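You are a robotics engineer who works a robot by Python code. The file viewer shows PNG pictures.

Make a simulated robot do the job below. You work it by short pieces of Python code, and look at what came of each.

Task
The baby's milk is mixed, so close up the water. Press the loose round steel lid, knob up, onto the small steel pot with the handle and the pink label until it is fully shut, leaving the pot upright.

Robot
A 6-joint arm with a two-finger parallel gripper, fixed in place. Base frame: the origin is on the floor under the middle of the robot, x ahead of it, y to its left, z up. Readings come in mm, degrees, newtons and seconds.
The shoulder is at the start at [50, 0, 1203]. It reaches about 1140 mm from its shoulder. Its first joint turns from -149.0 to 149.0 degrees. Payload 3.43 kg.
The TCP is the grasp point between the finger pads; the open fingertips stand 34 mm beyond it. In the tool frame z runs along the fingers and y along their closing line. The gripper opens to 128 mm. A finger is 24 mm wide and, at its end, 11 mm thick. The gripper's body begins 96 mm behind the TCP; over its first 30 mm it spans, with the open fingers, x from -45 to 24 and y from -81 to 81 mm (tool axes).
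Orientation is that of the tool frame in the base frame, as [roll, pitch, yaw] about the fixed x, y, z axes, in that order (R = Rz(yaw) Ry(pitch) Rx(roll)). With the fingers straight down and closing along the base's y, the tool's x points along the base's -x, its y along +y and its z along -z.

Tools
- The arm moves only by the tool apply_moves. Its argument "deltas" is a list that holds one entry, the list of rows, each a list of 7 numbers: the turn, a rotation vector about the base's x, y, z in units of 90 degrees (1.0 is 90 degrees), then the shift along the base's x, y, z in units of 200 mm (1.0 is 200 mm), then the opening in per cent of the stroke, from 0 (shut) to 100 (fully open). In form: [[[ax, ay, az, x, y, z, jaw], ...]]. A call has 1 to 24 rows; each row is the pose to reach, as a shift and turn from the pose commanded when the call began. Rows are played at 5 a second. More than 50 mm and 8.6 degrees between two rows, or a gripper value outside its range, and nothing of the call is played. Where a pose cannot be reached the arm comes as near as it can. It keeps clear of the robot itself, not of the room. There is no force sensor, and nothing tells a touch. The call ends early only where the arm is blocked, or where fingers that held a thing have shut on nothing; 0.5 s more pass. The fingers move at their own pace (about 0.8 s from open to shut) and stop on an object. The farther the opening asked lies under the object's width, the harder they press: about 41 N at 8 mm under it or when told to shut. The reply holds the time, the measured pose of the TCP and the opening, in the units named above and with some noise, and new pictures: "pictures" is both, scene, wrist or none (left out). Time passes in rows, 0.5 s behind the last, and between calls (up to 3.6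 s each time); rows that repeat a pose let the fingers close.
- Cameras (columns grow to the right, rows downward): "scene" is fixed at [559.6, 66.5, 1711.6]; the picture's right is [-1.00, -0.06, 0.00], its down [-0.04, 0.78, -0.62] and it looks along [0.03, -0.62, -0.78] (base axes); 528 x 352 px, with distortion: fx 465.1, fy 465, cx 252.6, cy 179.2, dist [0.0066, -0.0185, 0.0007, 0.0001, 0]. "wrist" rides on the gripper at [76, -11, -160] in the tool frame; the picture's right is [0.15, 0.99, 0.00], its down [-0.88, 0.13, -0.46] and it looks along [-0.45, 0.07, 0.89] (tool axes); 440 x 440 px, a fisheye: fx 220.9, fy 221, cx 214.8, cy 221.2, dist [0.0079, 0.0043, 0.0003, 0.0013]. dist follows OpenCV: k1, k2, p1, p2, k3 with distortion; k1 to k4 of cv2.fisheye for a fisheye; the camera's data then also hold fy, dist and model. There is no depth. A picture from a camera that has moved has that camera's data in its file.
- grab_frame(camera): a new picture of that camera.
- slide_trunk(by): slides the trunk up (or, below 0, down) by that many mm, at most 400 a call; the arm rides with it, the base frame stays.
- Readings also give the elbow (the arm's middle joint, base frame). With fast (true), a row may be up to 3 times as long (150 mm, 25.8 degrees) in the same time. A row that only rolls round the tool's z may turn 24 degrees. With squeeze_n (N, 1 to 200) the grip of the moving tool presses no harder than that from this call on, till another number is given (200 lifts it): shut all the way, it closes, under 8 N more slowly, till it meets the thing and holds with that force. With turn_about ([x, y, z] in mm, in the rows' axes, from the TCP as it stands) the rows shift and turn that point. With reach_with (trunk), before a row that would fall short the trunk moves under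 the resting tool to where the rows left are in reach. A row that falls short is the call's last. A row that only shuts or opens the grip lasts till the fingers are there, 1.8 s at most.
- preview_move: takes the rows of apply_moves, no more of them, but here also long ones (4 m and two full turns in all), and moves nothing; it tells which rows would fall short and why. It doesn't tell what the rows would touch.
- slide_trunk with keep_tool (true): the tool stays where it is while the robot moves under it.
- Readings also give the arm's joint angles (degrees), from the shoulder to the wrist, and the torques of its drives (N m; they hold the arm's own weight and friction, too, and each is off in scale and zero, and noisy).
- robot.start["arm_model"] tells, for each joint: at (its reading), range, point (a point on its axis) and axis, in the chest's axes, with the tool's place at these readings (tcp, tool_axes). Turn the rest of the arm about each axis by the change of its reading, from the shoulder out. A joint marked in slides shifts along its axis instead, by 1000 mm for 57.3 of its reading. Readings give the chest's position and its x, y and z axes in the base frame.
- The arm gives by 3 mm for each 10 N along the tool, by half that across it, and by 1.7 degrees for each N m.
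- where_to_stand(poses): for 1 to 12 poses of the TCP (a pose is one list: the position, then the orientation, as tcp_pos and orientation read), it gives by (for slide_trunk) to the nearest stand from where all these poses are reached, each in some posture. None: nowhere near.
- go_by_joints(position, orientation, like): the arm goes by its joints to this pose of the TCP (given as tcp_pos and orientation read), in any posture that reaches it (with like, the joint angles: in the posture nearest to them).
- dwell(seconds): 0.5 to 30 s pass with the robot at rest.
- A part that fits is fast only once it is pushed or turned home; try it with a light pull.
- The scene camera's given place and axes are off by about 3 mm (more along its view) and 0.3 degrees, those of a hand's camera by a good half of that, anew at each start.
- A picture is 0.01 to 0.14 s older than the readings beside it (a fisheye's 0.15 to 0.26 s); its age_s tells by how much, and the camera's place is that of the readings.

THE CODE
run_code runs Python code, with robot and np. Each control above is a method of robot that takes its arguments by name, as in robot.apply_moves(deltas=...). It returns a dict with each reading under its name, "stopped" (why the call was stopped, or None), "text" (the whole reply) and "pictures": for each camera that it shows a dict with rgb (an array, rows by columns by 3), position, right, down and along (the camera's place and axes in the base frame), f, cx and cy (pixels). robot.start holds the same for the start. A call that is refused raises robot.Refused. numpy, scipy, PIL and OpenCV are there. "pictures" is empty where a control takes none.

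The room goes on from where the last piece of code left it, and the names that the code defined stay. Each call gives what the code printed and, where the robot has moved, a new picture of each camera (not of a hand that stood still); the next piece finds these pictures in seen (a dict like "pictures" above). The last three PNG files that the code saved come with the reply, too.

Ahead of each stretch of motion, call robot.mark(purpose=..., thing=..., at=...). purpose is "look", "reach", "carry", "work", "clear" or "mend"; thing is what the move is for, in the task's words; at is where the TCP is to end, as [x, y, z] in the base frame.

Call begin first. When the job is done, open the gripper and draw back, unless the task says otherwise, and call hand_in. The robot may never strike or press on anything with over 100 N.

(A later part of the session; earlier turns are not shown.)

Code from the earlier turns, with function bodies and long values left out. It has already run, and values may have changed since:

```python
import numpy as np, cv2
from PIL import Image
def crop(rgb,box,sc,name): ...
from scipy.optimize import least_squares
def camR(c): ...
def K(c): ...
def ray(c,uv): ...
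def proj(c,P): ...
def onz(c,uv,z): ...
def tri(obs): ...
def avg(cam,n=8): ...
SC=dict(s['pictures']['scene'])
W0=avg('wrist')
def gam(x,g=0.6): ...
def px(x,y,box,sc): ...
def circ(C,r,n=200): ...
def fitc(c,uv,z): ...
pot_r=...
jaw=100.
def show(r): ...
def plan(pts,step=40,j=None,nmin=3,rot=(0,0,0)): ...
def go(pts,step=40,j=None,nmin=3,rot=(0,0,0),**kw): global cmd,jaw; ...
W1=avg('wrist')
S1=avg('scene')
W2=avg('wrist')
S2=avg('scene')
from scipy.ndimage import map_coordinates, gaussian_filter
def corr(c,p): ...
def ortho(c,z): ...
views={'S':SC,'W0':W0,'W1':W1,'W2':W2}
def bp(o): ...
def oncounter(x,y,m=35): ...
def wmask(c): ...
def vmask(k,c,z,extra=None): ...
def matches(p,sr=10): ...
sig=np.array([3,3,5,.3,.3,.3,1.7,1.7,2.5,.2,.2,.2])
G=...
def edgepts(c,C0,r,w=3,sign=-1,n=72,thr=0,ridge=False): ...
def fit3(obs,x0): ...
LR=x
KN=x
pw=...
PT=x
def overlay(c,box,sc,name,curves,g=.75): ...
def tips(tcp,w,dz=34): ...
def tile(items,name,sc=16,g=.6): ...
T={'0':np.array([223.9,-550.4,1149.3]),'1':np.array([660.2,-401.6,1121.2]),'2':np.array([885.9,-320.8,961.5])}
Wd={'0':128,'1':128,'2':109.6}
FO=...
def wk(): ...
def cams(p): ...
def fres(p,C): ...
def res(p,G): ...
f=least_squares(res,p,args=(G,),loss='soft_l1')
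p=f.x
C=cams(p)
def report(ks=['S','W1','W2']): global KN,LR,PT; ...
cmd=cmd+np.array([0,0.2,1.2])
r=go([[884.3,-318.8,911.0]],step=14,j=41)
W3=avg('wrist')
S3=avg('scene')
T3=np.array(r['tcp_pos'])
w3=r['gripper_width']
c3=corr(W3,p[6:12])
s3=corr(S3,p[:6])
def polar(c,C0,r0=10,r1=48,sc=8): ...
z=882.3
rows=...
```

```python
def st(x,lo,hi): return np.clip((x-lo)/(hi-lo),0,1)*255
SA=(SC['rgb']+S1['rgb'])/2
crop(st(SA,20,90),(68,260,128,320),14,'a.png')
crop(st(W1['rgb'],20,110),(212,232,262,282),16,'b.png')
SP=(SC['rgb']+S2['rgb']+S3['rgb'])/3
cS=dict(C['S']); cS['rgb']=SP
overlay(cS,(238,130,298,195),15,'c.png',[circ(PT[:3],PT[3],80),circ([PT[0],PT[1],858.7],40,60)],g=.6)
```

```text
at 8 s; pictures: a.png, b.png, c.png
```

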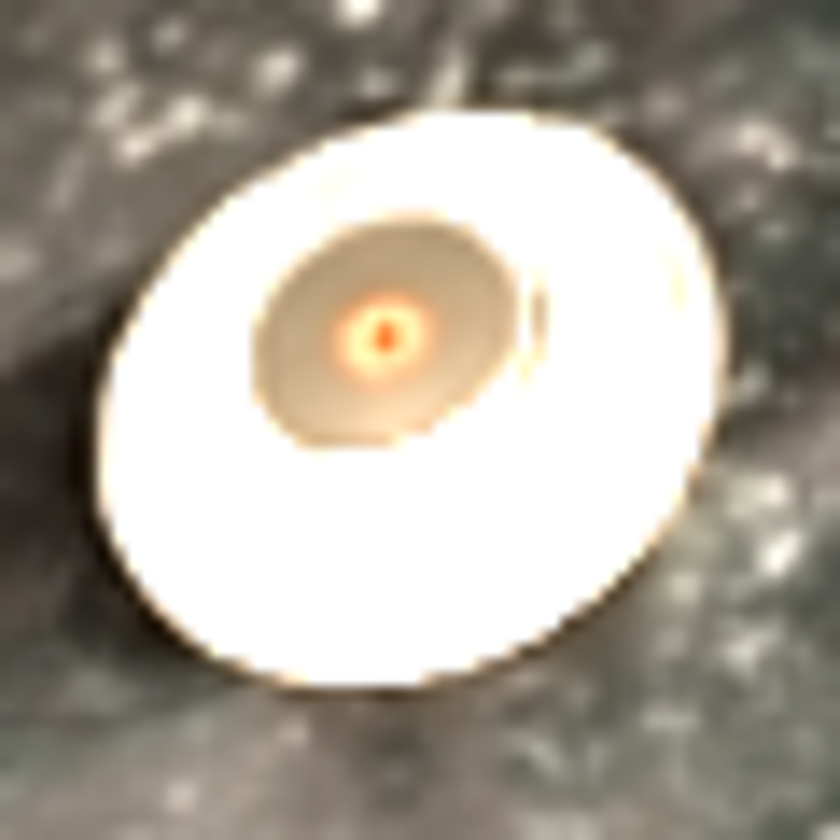

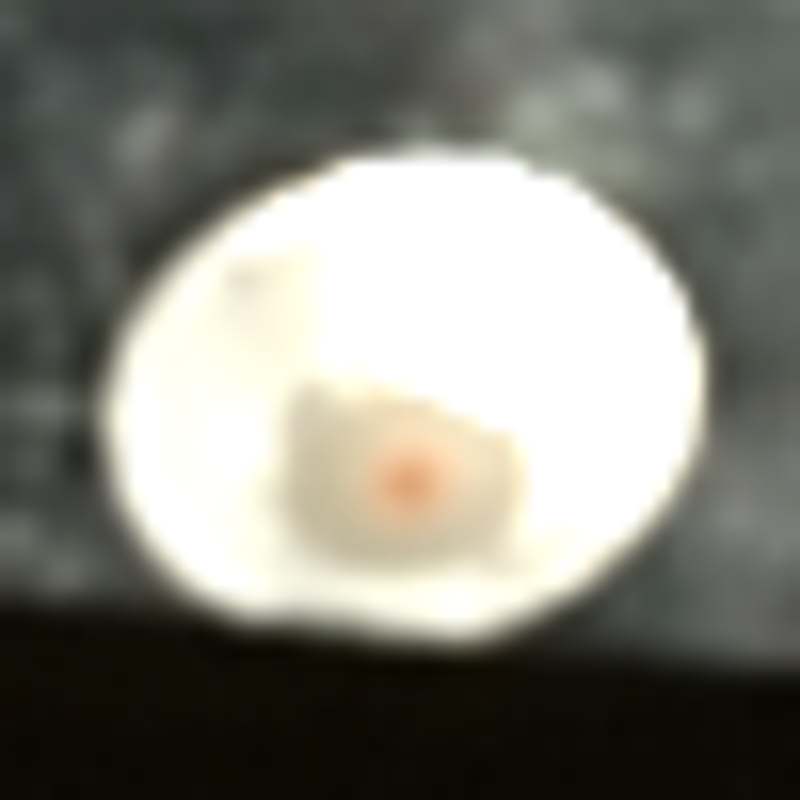

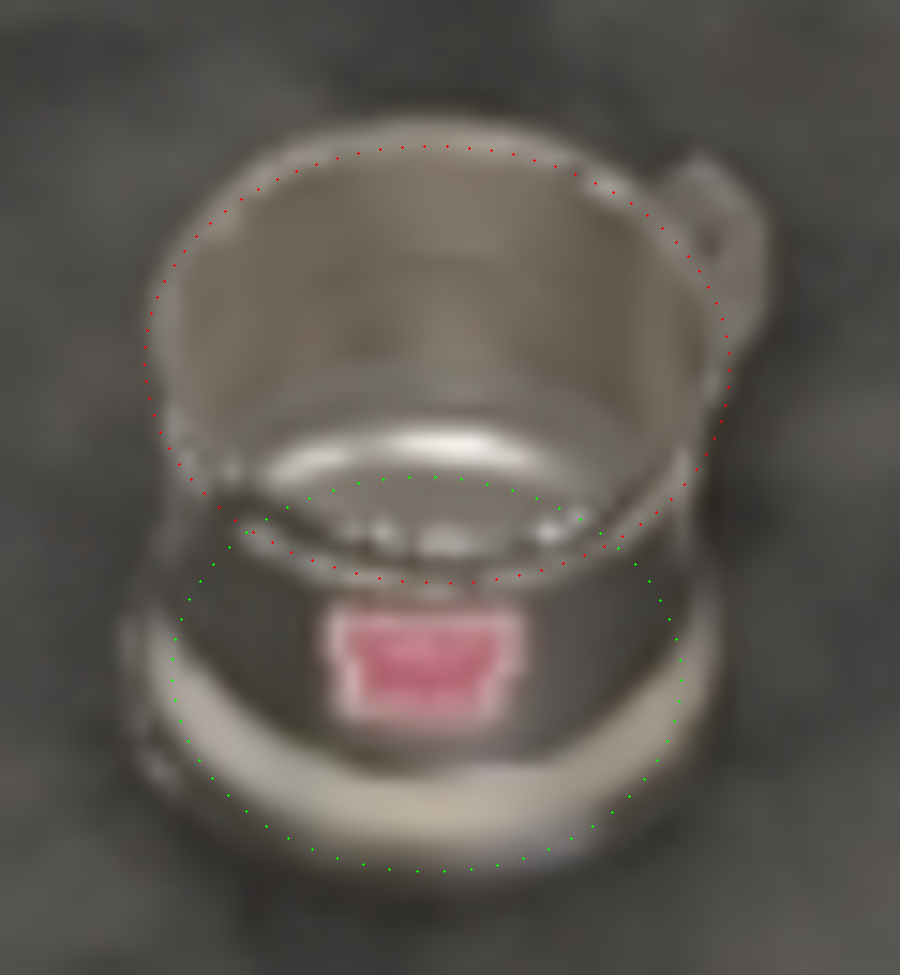

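```python
pr=np.array([px(a,b,(238,130),15) for a,b in [(430,128),(530,145),(605,185),(690,270),(712,345),(680,440),(580,517),(548,531),(440,545),(380,535),(230,470),(178,410),(160,320),(225,205),(310,150)]])
pw2=np.array([px(a,b,(58,55),12) for a,b in [(380,195),(500,220),(585,295),(625,500),(617,540),(560,660),(400,780),(300,788),(200,738),(140,640),(125,520),(160,385),(230,285),(300,212)]])
x,e=fit3([(C['S'],pr),(C['W1'],pw2)],[565,-620,950,43]); print('pot',x,e); PT=x
overlay(cS,(238,130,298,195),15,'a.png',[circ(PT[:3],PT[3],80),circ(PT[:3]-[0,0,8],PT[3]+1,60)],g=.6)
overlay(C['W1'],(58,55,138,135),12,'b.png',[circ(PT[:3],PT[3],80),circ(PT[:3]-[0,0,8],PT[3]+1,60)],g=.6)
```

```text
pot [ 565.38 -620.23  946.15   40.68] 0.676975115761083
at 8 s; pictures: a.png, b.png
```

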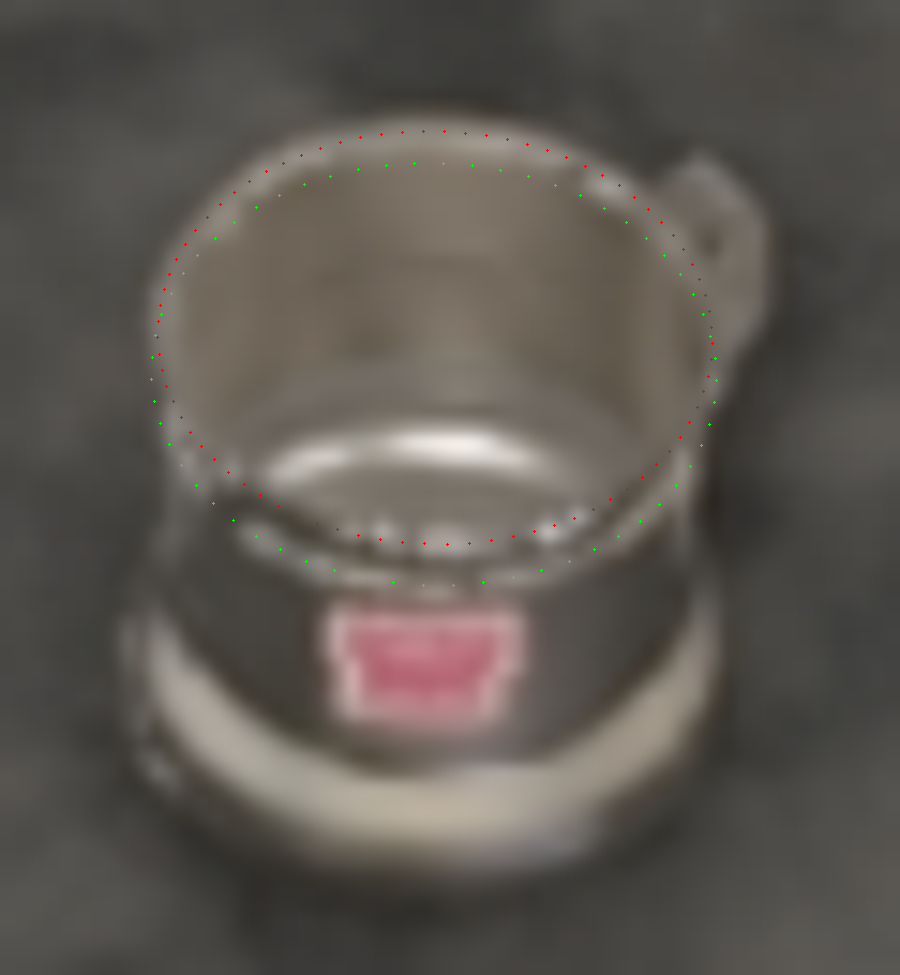

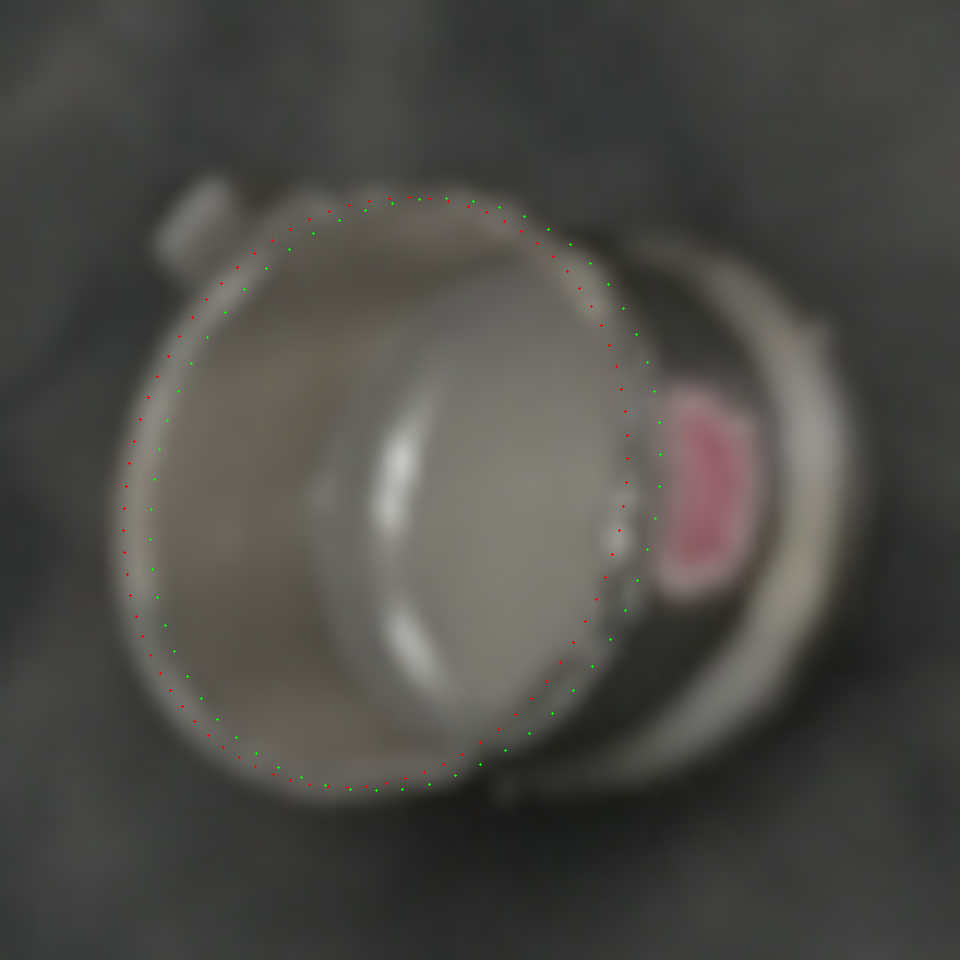

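```python
def rows(lst,**kw):
    global cmd,jaw
    R=[[0.,0.,0.,*[float(v) for v in (np.array(q,float)-cmd)/200],float(j)] for q,j in lst]
    r=robot.apply_moves(deltas=[R],**kw); cmd=np.array(lst[-1][0],float); jaw=float(lst[-1][1]); show(r); return r
robot.mark(purpose='reach',thing='the outer edge of the loose round steel lid',at=[884.3,-318.8,895.5])
X,Y=884.2,-318.8
r=rows([(cmd.copy(),76),([X,Y,907],76),([X,Y,900],76),([X,Y,895.5],76)])
if r['stopped'] is None and abs(r['tcp_pos'][2]-895.5)<2 and r['gripper_width']>93:
    r=rows([(cmd.copy(),55),(cmd.copy(),55)])
W4=avg('wrist'); S4=avg('scene'); T4=np.array(r['tcp_pos']); w4=r['gripper_width']
c4=corr(W4,p[6:12]); s4=corr(S4,p[:6])
overlay(c4,(150,135,290,265),7,'a.png',[circ(LR[:3],LR[3]),circ(KN[:3],KN[3],80),tips(T4,w4)])
overlay(s4,(55,240,135,320),12,'b.png',[circ(LR[:3],LR[3]),circ(KN[:3],KN[3],80),tips(T4,w4)])
print(W4['position'])
```

```text
{'stopped': None, 'time': 10.1, 'tcp_pos': [884.6, -318.8, 894.7], 'orientation': [-180.0, 0.1, -180.0], 'gripper_width': 97.9, 'joint angles': [20.9, 86.1, 0.0, 21.5, 0.0, -86.0, -20.9], 'joint torques': [-2.16, 26.91, 0.72, -1.2, 0.07, 0.11, -0.14], 'chest position': [0.6, -0.5, 1202.8]}
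{'stopped': None, 'time': 11.1, 'tcp_pos': [884.6, -318.7, 894.6], 'orientation': [-180.0, 0.1, -180.0], 'gripper_width': 81.7, 'joint angles': [20.9, 86.1, 0.0, 21.5, 0.1, -86.0, -20.9], 'joint torques': [-2.03, 27.22, 0.34, -1.14, 0.06, 0.01, -0.12], 'chest position': [0.6, -0.5, 1202.8]}
[ 808.9 -328.8 1055.2]
at 11 s; pictures: scene, wrist, a.png, b.png
```

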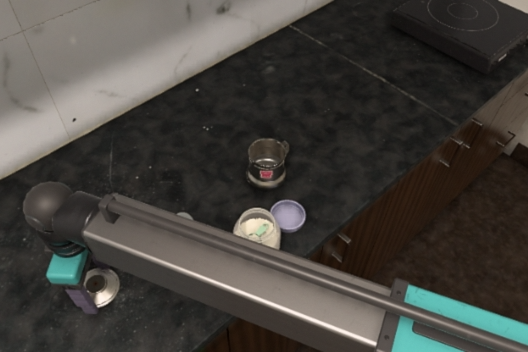

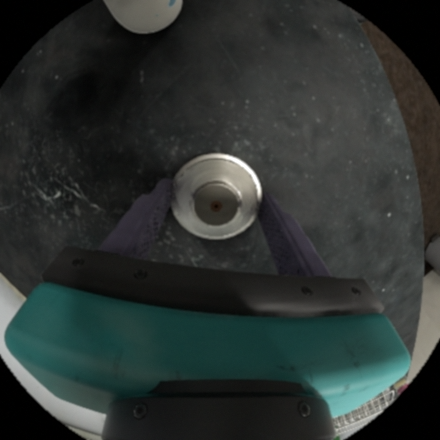

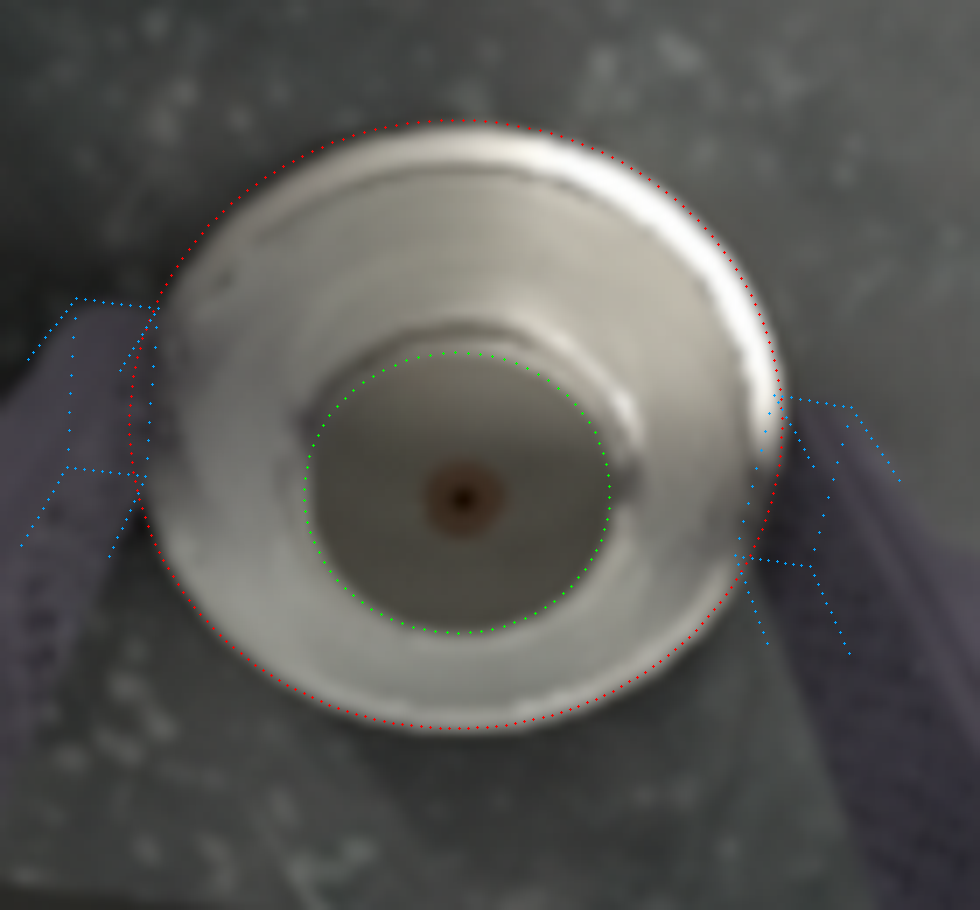

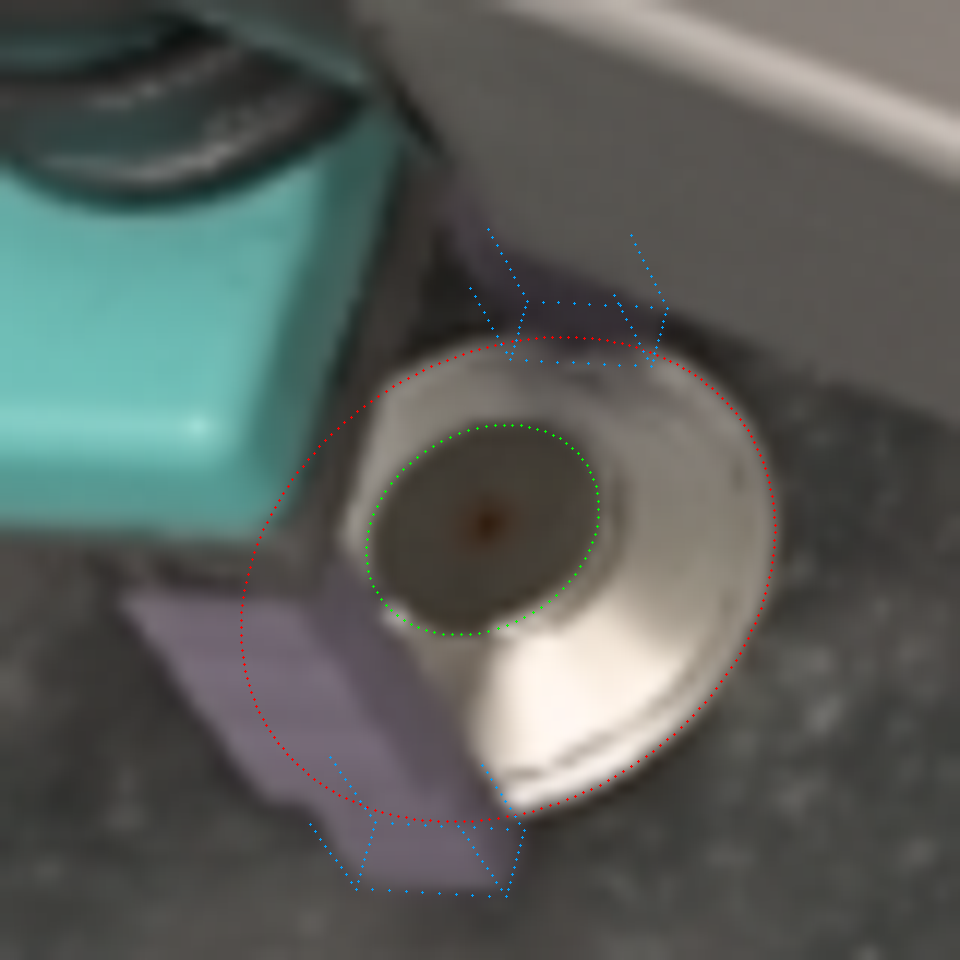

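```python
robot.mark(purpose='carry',thing='the steel lid to the small steel pot',at=[565.4,-620.2,985])
r=go([[882,-328,945],[852,-445,1015],[765,-570,1030],[652,-617,1015]],step=40)
W5=avg('wrist'); S5=avg('scene'); T5=np.array(r['tcp_pos']); w5=r['gripper_width']
c5=corr(W5,p[6:12]); s5=corr(S5,p[:6]); d=T5-T4
overlay(c5,(150,60,310,260),6,'a.png',[circ(LR[:3]+d,LR[3]),circ(KN[:3]+d,KN[3],80),circ(PT[:3],PT[3],80)])
overlay(s5,(180,100,310,200),9,'b.png',[circ(LR[:3]+d,LR[3],80),circ(KN[:3]+d,KN[3],40),circ(PT[:3],PT[3],80)])
print(W5['position'])
```

```text
{'stopped': None, 'time': 12.3, 'tcp_pos': [876.1, -350.7, 973.7], 'orientation': [179.9, 0.1, -180.0], 'gripper_width': 71.0, 'joint angles': [23.1, 91.1, 0.0, 21.6, 0.1, -91.1, -23.0], 'joint torques': [-2.42, 27.01, 0.16, 0.7, -0.08, 0.08, -0.07], 'chest position': [0.7, -0.5, 1202.8]}
[ 799.59 -361.33 1134.21]
at 13 s; pictures: scene, wrist, a.png, b.png
```

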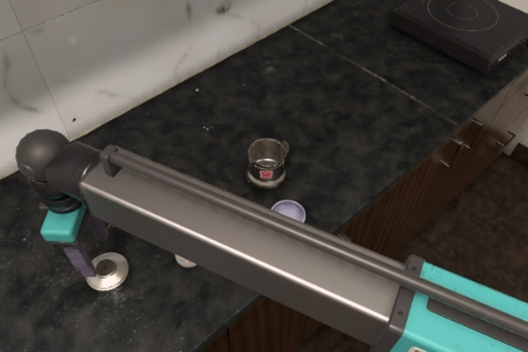

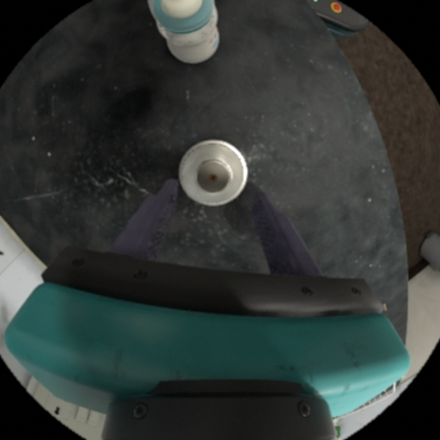

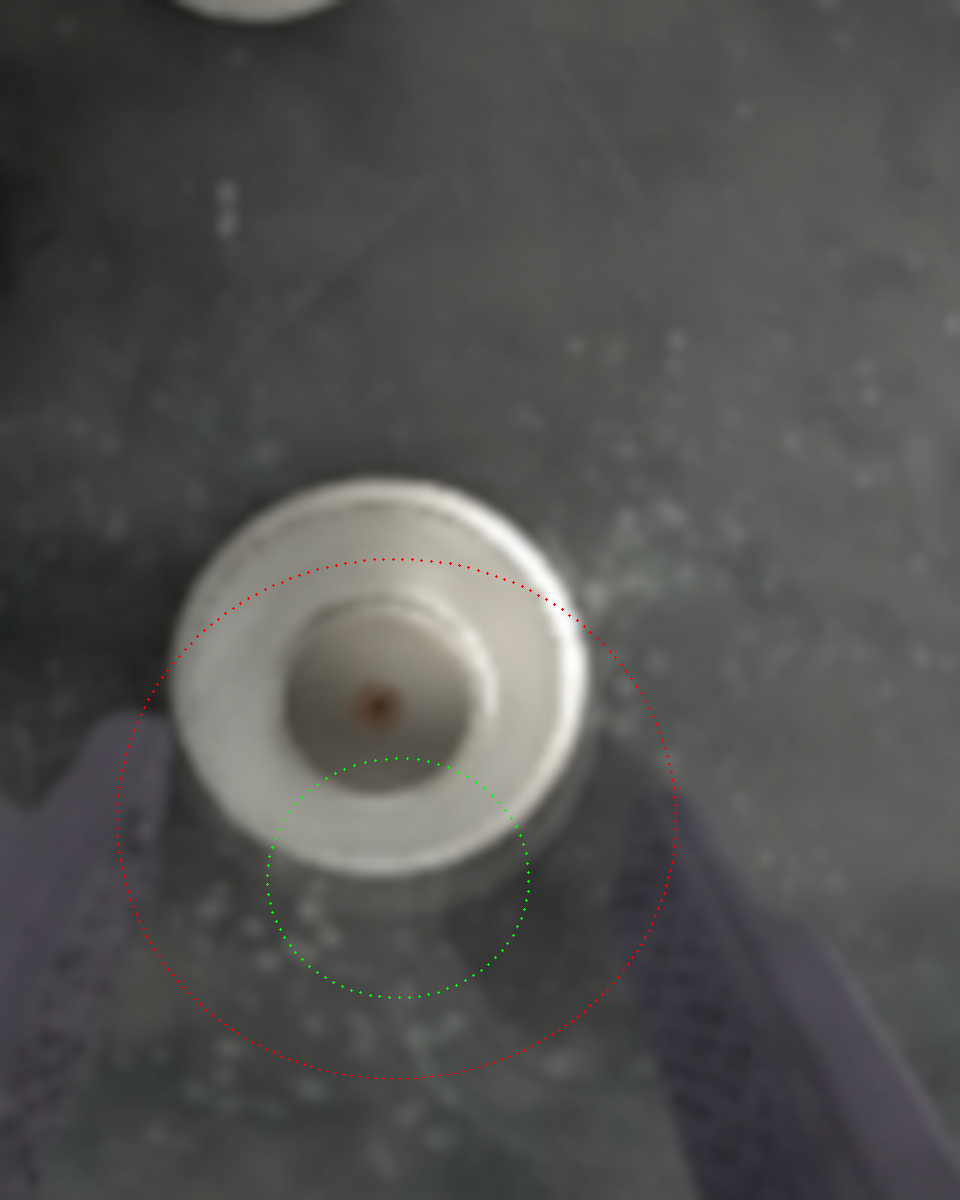

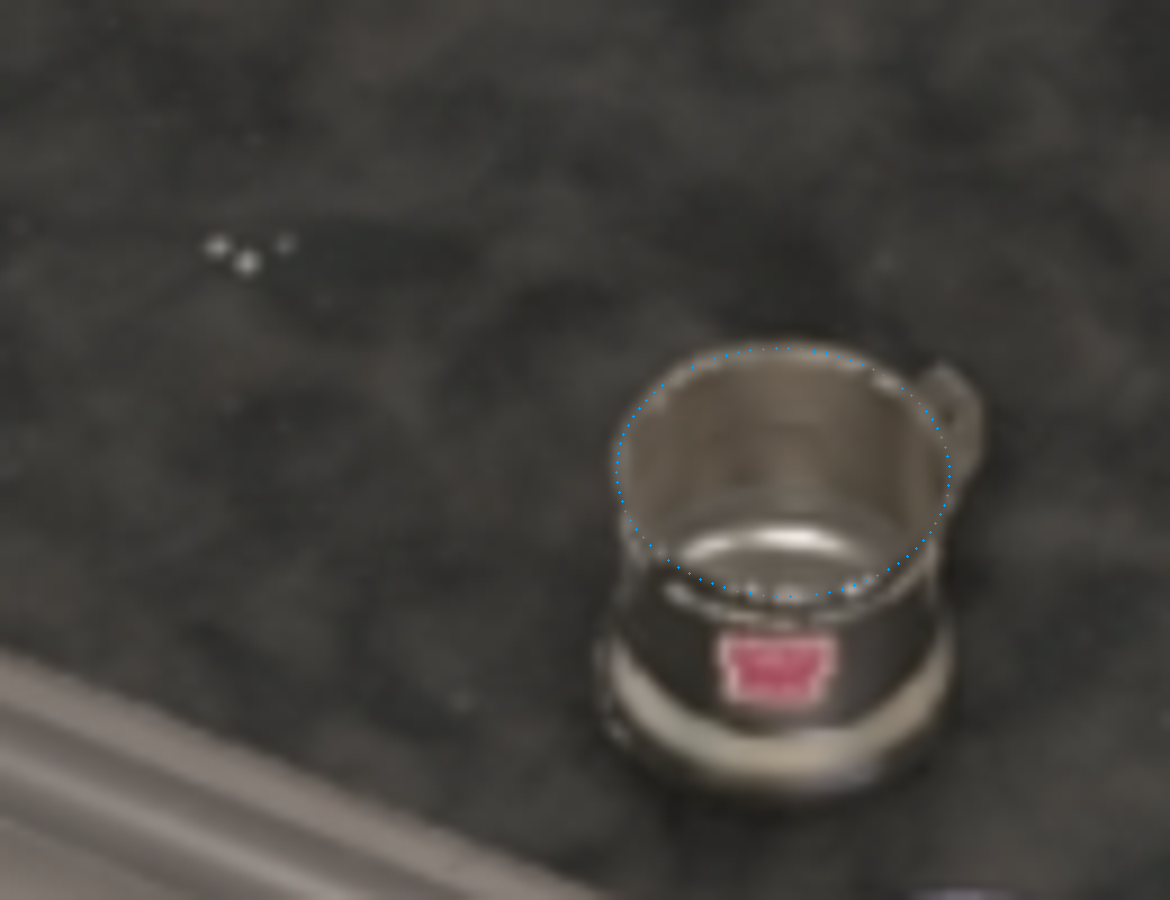

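```python
print(r['text'])
W5=avg('wrist'); S5=avg('scene'); c5=corr(W5,p[6:12]); s5=corr(S5,p[:6]); print(W5['position'])
x=np.array([*onz(s5,[107,272],866)[0],42.5])
for it in range(4):
    ob=[(c,edgepts(c,x[:3],x[3],thr=8)) for c in (s5,c5)]; x,e=fit3(ob,x)
print(x,e); LR2=x
overlay(c5,(165,125,265,225),10,'a.png',[circ(x[:3],x[3],80)])
overlay(s5,(72,237,142,307),14,'b.png',[circ(x[:3],x[3],80)],g=.5)
crop(st(W4['rgb'],15,120),(155,140,285,260),9,'c.png')
```

```text
time: 12.3
tcp_pos: [876.1, -350.7, 973.7]
orientation: [179.9, 0.1, -180.0]
gripper_width: 71.0
joint angles: [23.1, 91.1, 0.0, 21.6, 0.1, -91.1, -23.0]
joint torques: [-2.42, 27.01, 0.16, 0.7, -0.08, 0.08, -0.07]
elbow: [783.5, -312.2, 1217.8]
out of reach, approached as far as the arm can: row 4 (row 4: joint 3 at its end (1 is at the shoulder); short by 30.0 mm and 0.0 degrees)
joints allow a turn about the tool's z of: [190.0, -150.0]
trunk travel left (down, up): [-678.0, 32.0]
chest position: [0.7, -0.5, 1202.8]
chest axes: [[1.0, 0.0001, -0.0001], [-0.0001, 1.0, 0.0], [0.0001, 0.0, 1.0]]
[ 799.6 -361.3 1134.2]
[ 873.72 -354.68  867.47   42.29] 0.23833483797064897
at 13 s; pictures: a.png, b.png, c.png
```

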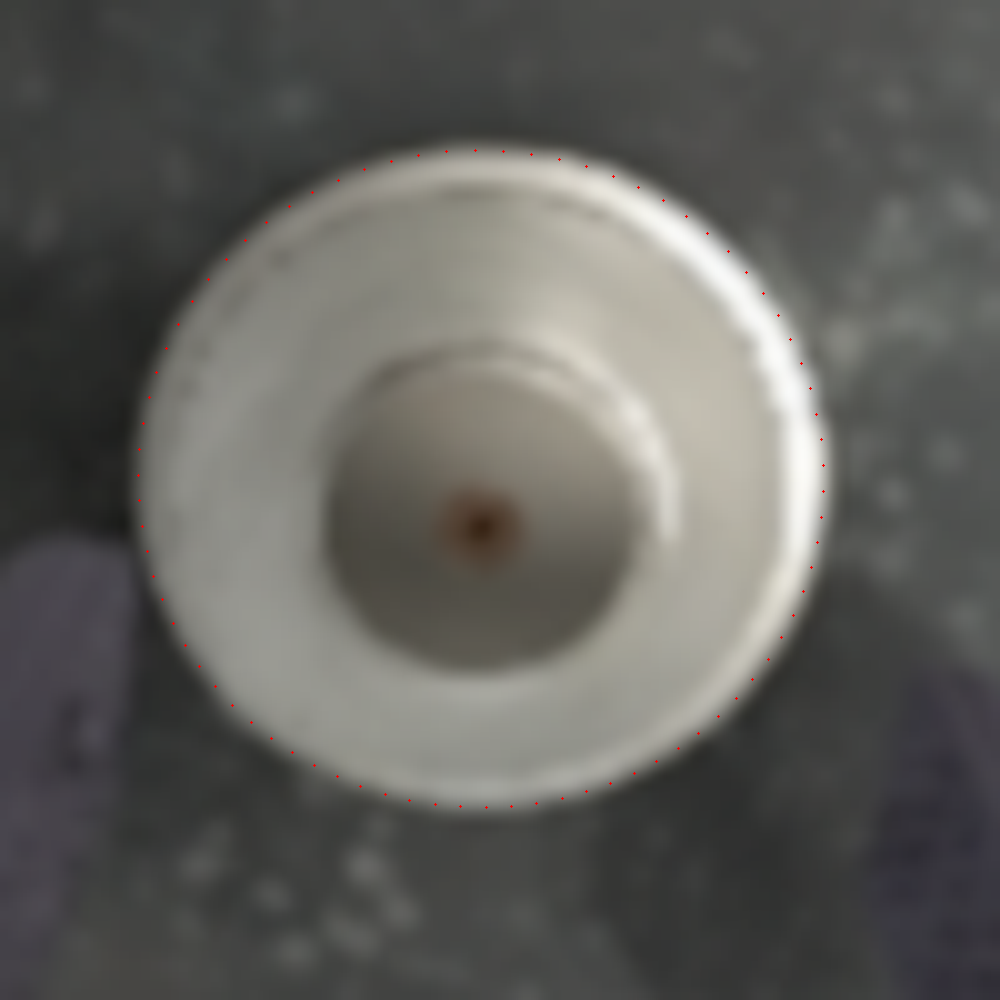

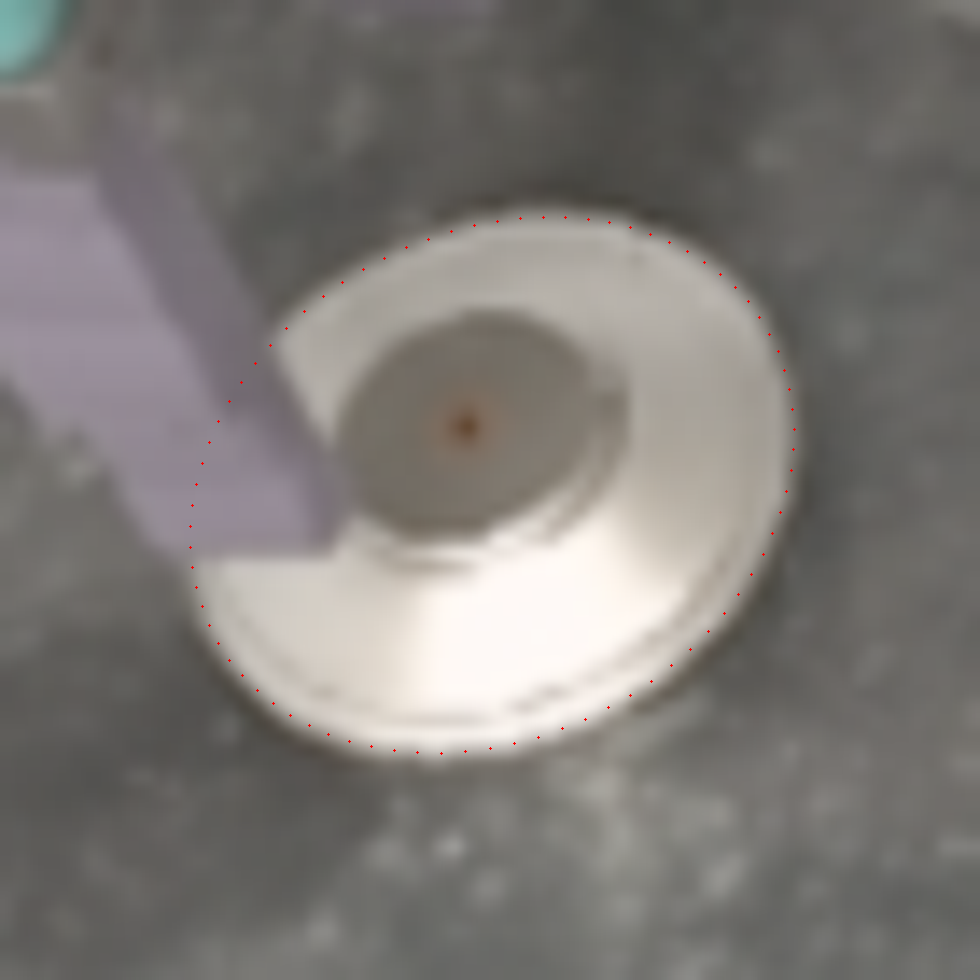

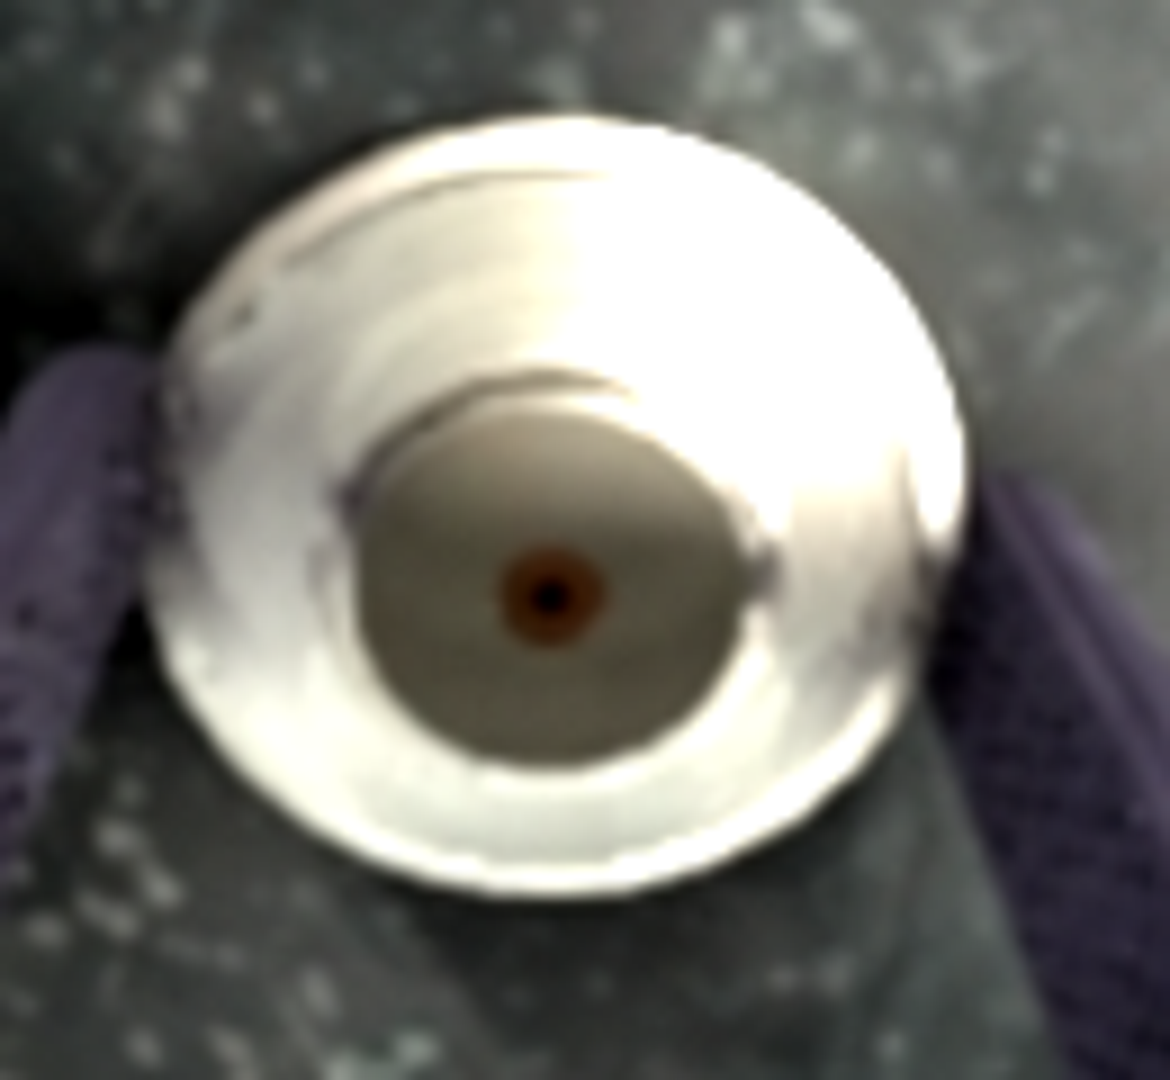

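```python
def toolcam(c):
    # wrist camera in a frame with base-like axes centred on the TCP
    d=dict(C['W0']); d=corr(W0,p[6:12]); d['position']=d['position']-T['0']; d['rgb']=c['rgb']; return d
def fedges(w):
    return np.vstack([np.linspace([a,sg*w/2,-34],[a,sg*w/2,50],43) for sg in (1,-1) for a in (-12,12)]+[np.linspace([-12,sg*w/2,-34],[12,sg*w/2,-34],13) for sg in (1,-1)])
overlay(toolcam(W4),(120,140,320,280),6,'a.png',[fedges(81.7)],g=.5)
overlay(toolcam(W5),(120,140,320,280),6,'b.png',[fedges(70.7)],g=.5)
def dot(c,uv,w=5):
    u,v=int(round(uv[0])),int(round(uv[1])); a=c['rgb'][v-w:v+w+1,u-w:u+w+1]
    m=(a[...,0]+5)/(a[...,1]+5); m=np.clip(m-np.percentile(m,55),0,None)
    yy,xx=np.mgrid[v-w:v+w+1,u-w:u+w+1]; return np.array([(m*xx).sum(),(m*yy).sum()])/m.sum()
for nm,cw,cs_,x0 in [('2',corr(W2,p[6:12]),corr(S2,p[:6]),LR),('3',c3,s3,LR),('4',c4,s4,LR),('5',c5,s5,LR2)]:
    k0=[x0[0],x0[1],882.3]; a=dot(cw,proj(cw,k0)[0],8); b=dot(cs_,proj(cs_,k0)[0],4)
    uv=edgepts(cw,x0[:3],x0[3],thr=15); P=onz(cw,uv,866.8)[:,:2]
    f=least_squares(lambda q:np.linalg.norm(P-q[:2],axis=1)-q[2],[*P.mean(0),42],loss='soft_l1',f_scale=.3)
    print(nm,'dot',tri([(cw,a),(cs_,b)])[0],b,'rim',f.x,'dot-rim (wrist only)',onz(cw,a,882.3)[0][:2]-f.x[:2])
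```

```text
2 dot [ 883.97 -318.27  883.14] [ 94.85 283.61] rim [ 884.48 -318.17   42.4 ] dot-rim (wrist only) [-0.18 -0.04]
3 dot [ 884.36 -319.13  881.49] [ 94.94 283.57] rim [ 884.27 -319.18   41.86] dot-rim (wrist only) [-0.26 -0.  ]
4 dot [ 883.   -317.99  885.32] [ 95.   283.27] rim [ 884.76 -318.11   42.03] dot-rim (wrist only) [-0.39  0.34]
5 dot [ 873.67 -354.61  883.35] [104.78 266.86] rim [ 873.85 -354.67   42.4 ] dot-rim (wrist only) [0.04 0.08]
at 13 s; pictures: a.png, b.png
```

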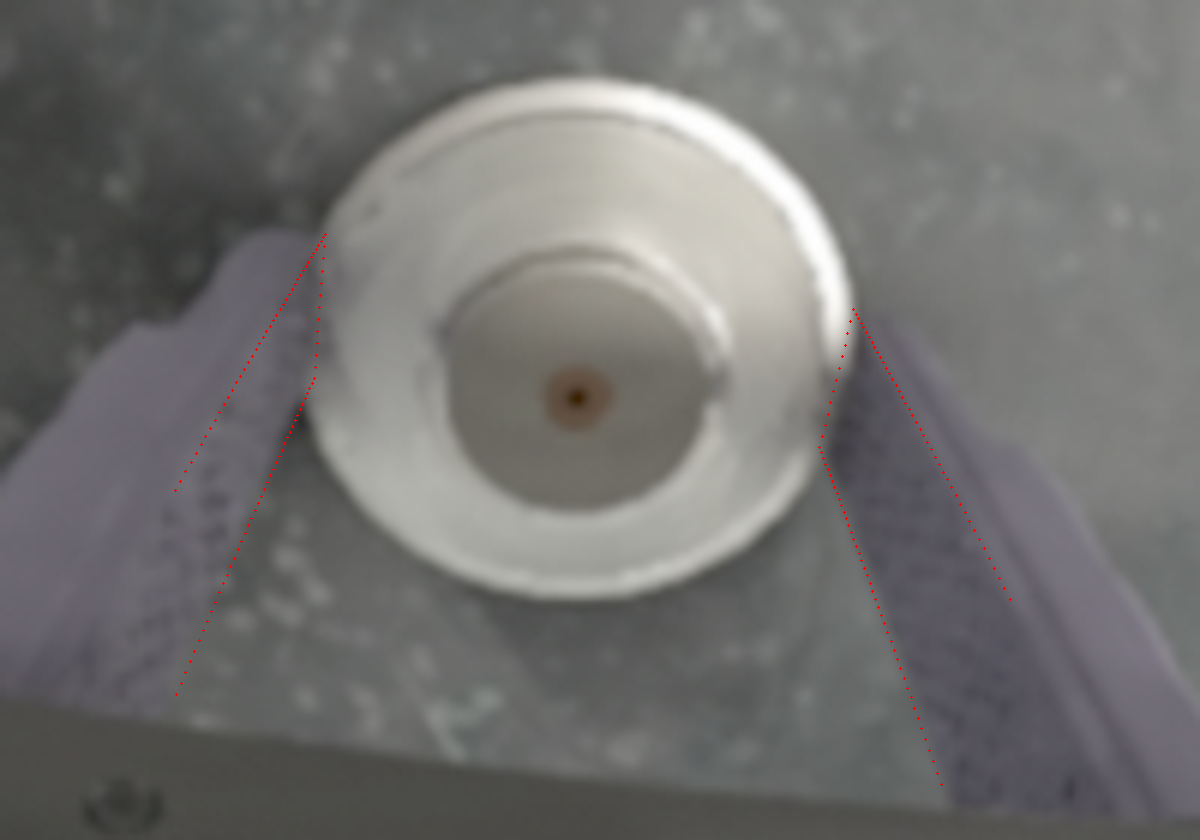

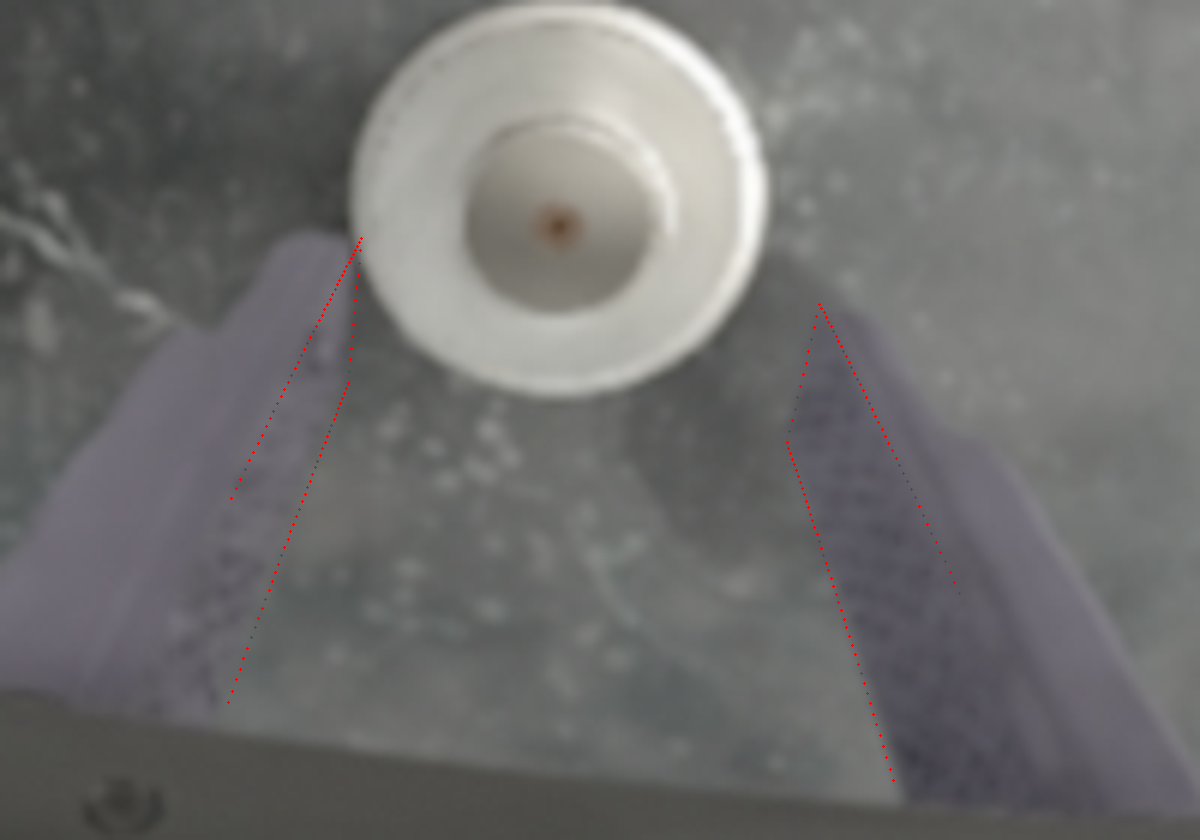

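```python
cmd=np.array([875.7,-350.5,973.6])
print(robot.preview_move(deltas=[[[float(v) for v in q] for q in plan([[873.8,-354.7,893.5]],20,76)]])['text'])
print(robot.preview_move(deltas=[[[0,0,0,*((np.array(q)-cmd)/200),60] for q in [[873.8,-354.7,892],[868,-355,915],[835,-420,990],[760,-540,1030],[652,-617,1015],[565,-620,960]]]])['text'])
print(tri([(C['S'],px(546,661,(0,0),3)),(C['W1'],px(768,762,(20,20),4))]))
```

```text
every row is in reach
every row is in reach
(array([ 714.62, -399.57,  995.66]), [array([-0.03, -0.02]), array([ 0.02, -0.04])])
at 13 s; pictures: scene, wrist
```

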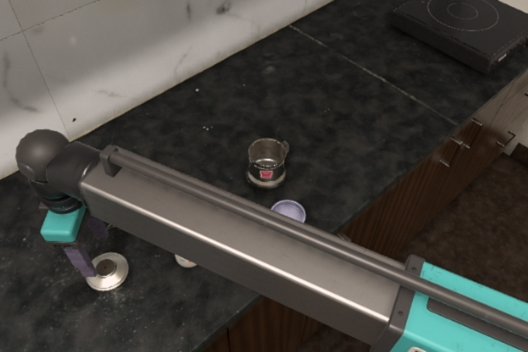

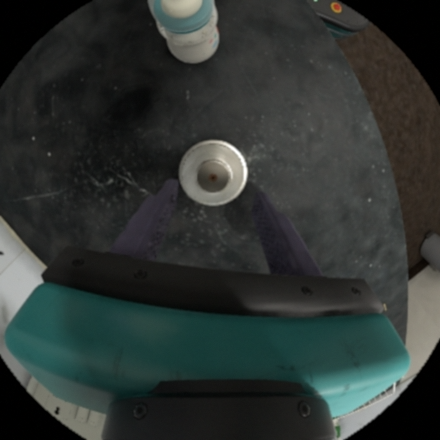

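```python
robot.mark(purpose='mend',thing='the steel lid that slipped: grip its outer edge again',at=[873.8,-354.8,893.5])
X,Y=873.8,-354.8
r=rows([([875.2,-351.5,966],77),([874.5,-353,952],77),([X,Y,936],77),([X,Y,921],77),([X,Y,909],77),([X,Y,901],77),([X,Y,896],77),([X,Y,894],77)])
W6=avg('wrist'); S6=avg('scene'); T6=np.array(r['tcp_pos']); w6=r['gripper_width']
c6=corr(W6,p[6:12]); s6=corr(S6,p[:6])
overlay(c6,(140,135,300,265),6,'a.png',[circ(LR2[:3],LR2[3]),tips(T6,w6)])
overlay(s6,(65,225,145,310),12,'b.png',[circ(LR2[:3],LR2[3]),tips(T6,w6)])
print(W6['position']-[-76,-11,160])
```

```text
{'stopped': None, 'time': 14.6, 'tcp_pos': [872.6, -354.6, 893.0], 'orientation': [-180.0, 0.6, 179.9], 'gripper_width': 98.9, 'joint angles': [23.4, 86.0, 0.0, 21.5, 0.2, -85.5, -23.4], 'joint torques': [-2.23, 27.21, 0.53, -1.55, -0.02, 0.03, -0.07], 'chest position': [0.5, -0.5, 1202.8]}
[ 871.8 -354.8  892.2]
at 15 s; pictures: scene, wrist, a.png, b.png
```

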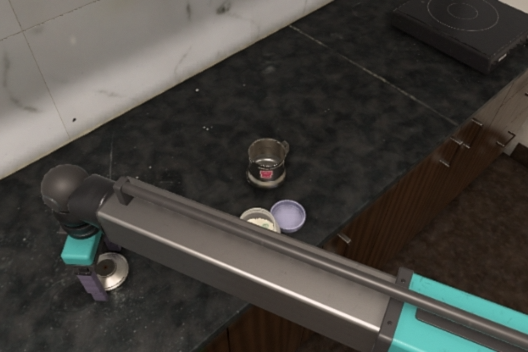

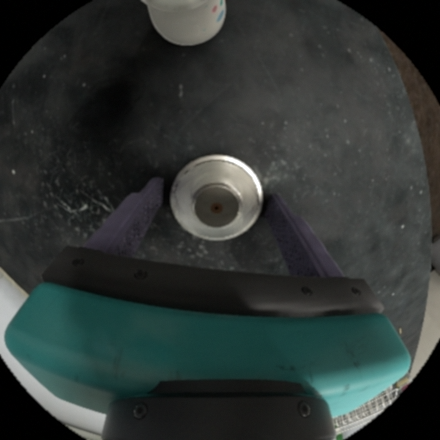

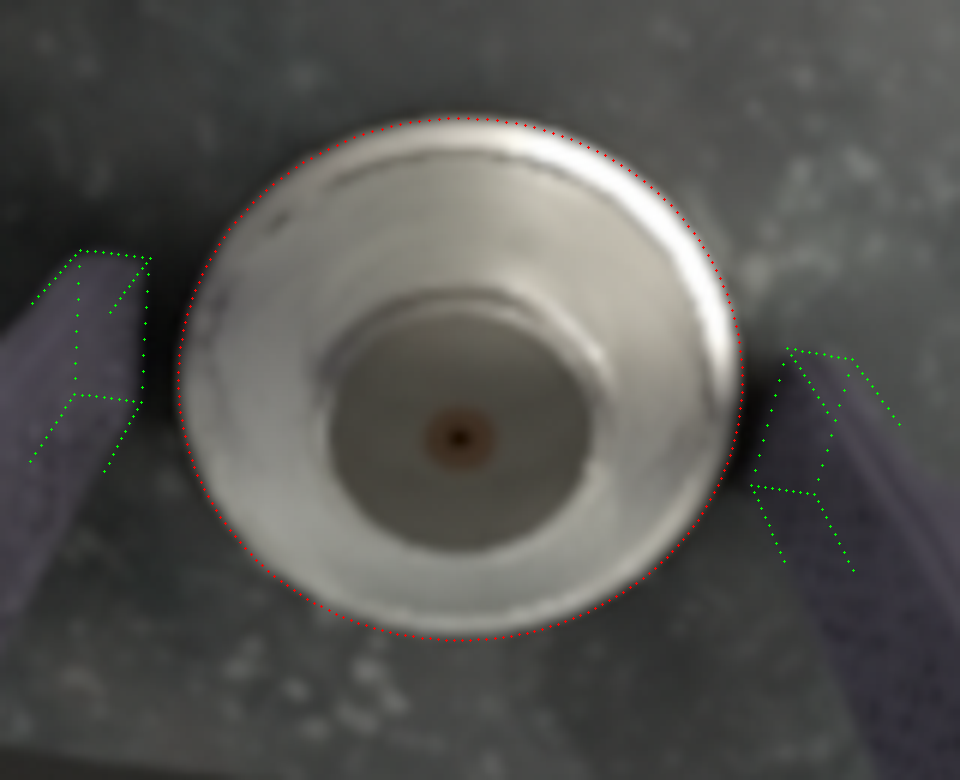

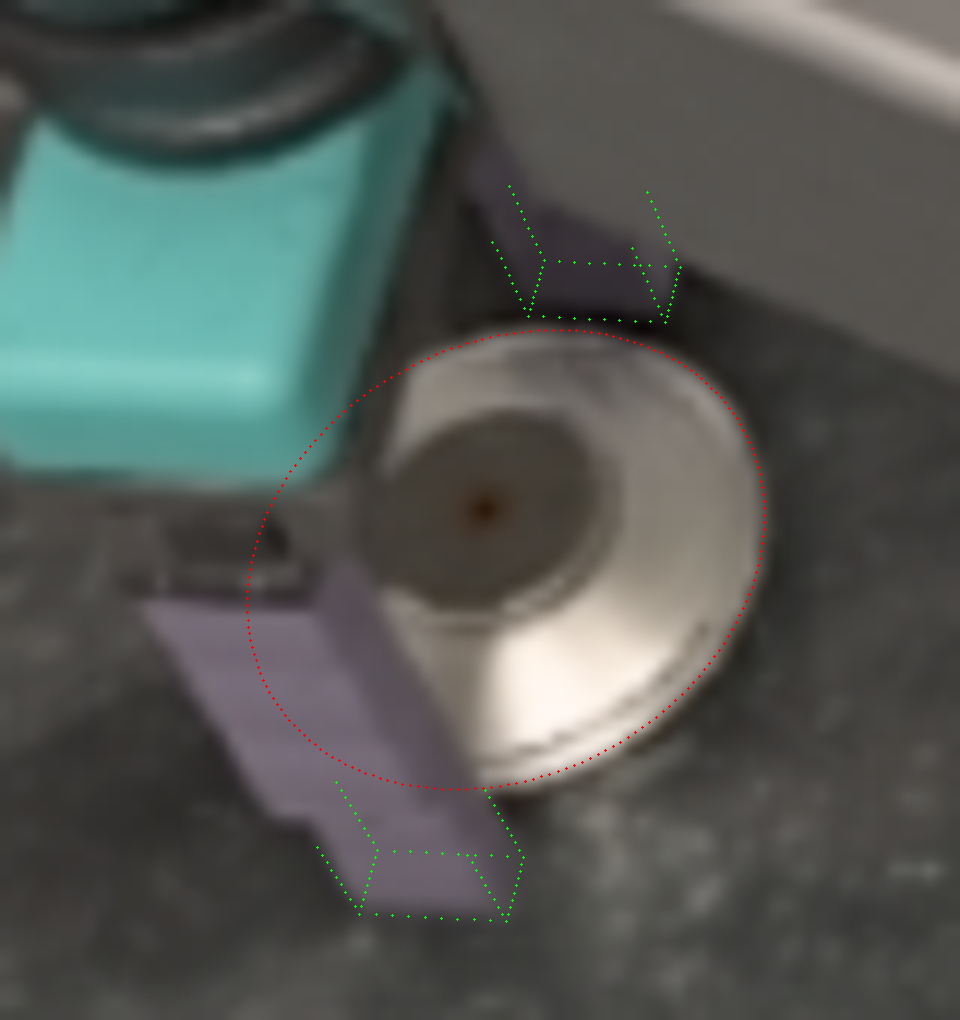

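```python
cmd=np.array([872.7,-354.7,893.0])
r=go([[873.8,-354.7,891.0]],nmin=1,rot=(0,0.55,0.05))
print(robot.grab_frame(camera='wrist')['pictures']['wrist']['position']-[-76,-11,160])
```

```text
{'stopped': None, 'time': 15.2, 'tcp_pos': [872.7, -354.6, 893.0], 'orientation': [-180.0, 0.6, 179.9], 'gripper_width': 98.9, 'joint angles': [23.4, 86.0, 0.0, 21.5, 0.3, -85.5, -23.4], 'joint torques': [-2.36, 27.24, 0.05, -1.3, 0.09, 0.04, -0.17], 'chest position': [0.5, -0.5, 1202.8]}
[ 871.8 -354.8  892.2]
at 15 s; pictures: scene, wrist
```

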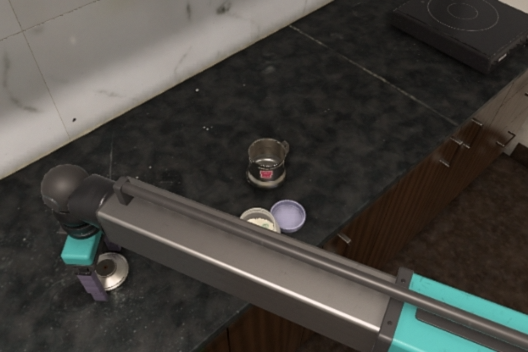

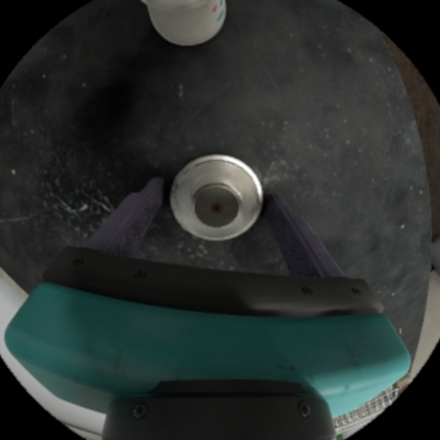

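```python
print(r['text'])
for d in [(1.1,0,-2),(0,0,-2),(-2,1,-2),(0,0,0)]:
    print(d,robot.preview_move(deltas=[[[0,0.55/90,0,*(np.array(d)/200),77]]])['text'])
```

```text
time: 15.2
tcp_pos: [872.7, -354.6, 893.0]
orientation: [-180.0, 0.6, 179.9]
gripper_width: 98.9
joint angles: [23.4, 86.0, 0.0, 21.5, 0.3, -85.5, -23.4]
joint torques: [-2.36, 27.24, 0.05, -1.3, 0.09, 0.04, -0.17]
elbow: [781.2, -314.5, 1147.3]
out of reach, approached as far as the arm can: row 1 (row 1: joint 3 at its end (1 is at the shoulder); short by 3.0 mm and 1.0 degrees)
joints allow a turn about the tool's z of: [190.0, -140.0]
trunk travel left (down, up): [-678.0, 32.0]
chest position: [0.5, -0.5, 1202.8]
chest axes: [[1.0, 0.0001, 0.0001], [-0.0001, 1.0, 0.0], [-0.0001, 0.0, 1.0]]
(1.1, 0, -2) every row is in reach
(0, 0, -2) every row is in reach
(-2, 1, -2) every row is in reach
(0, 0, 0) every row is in reach
at 15 s; pictures: scene, wrist
```

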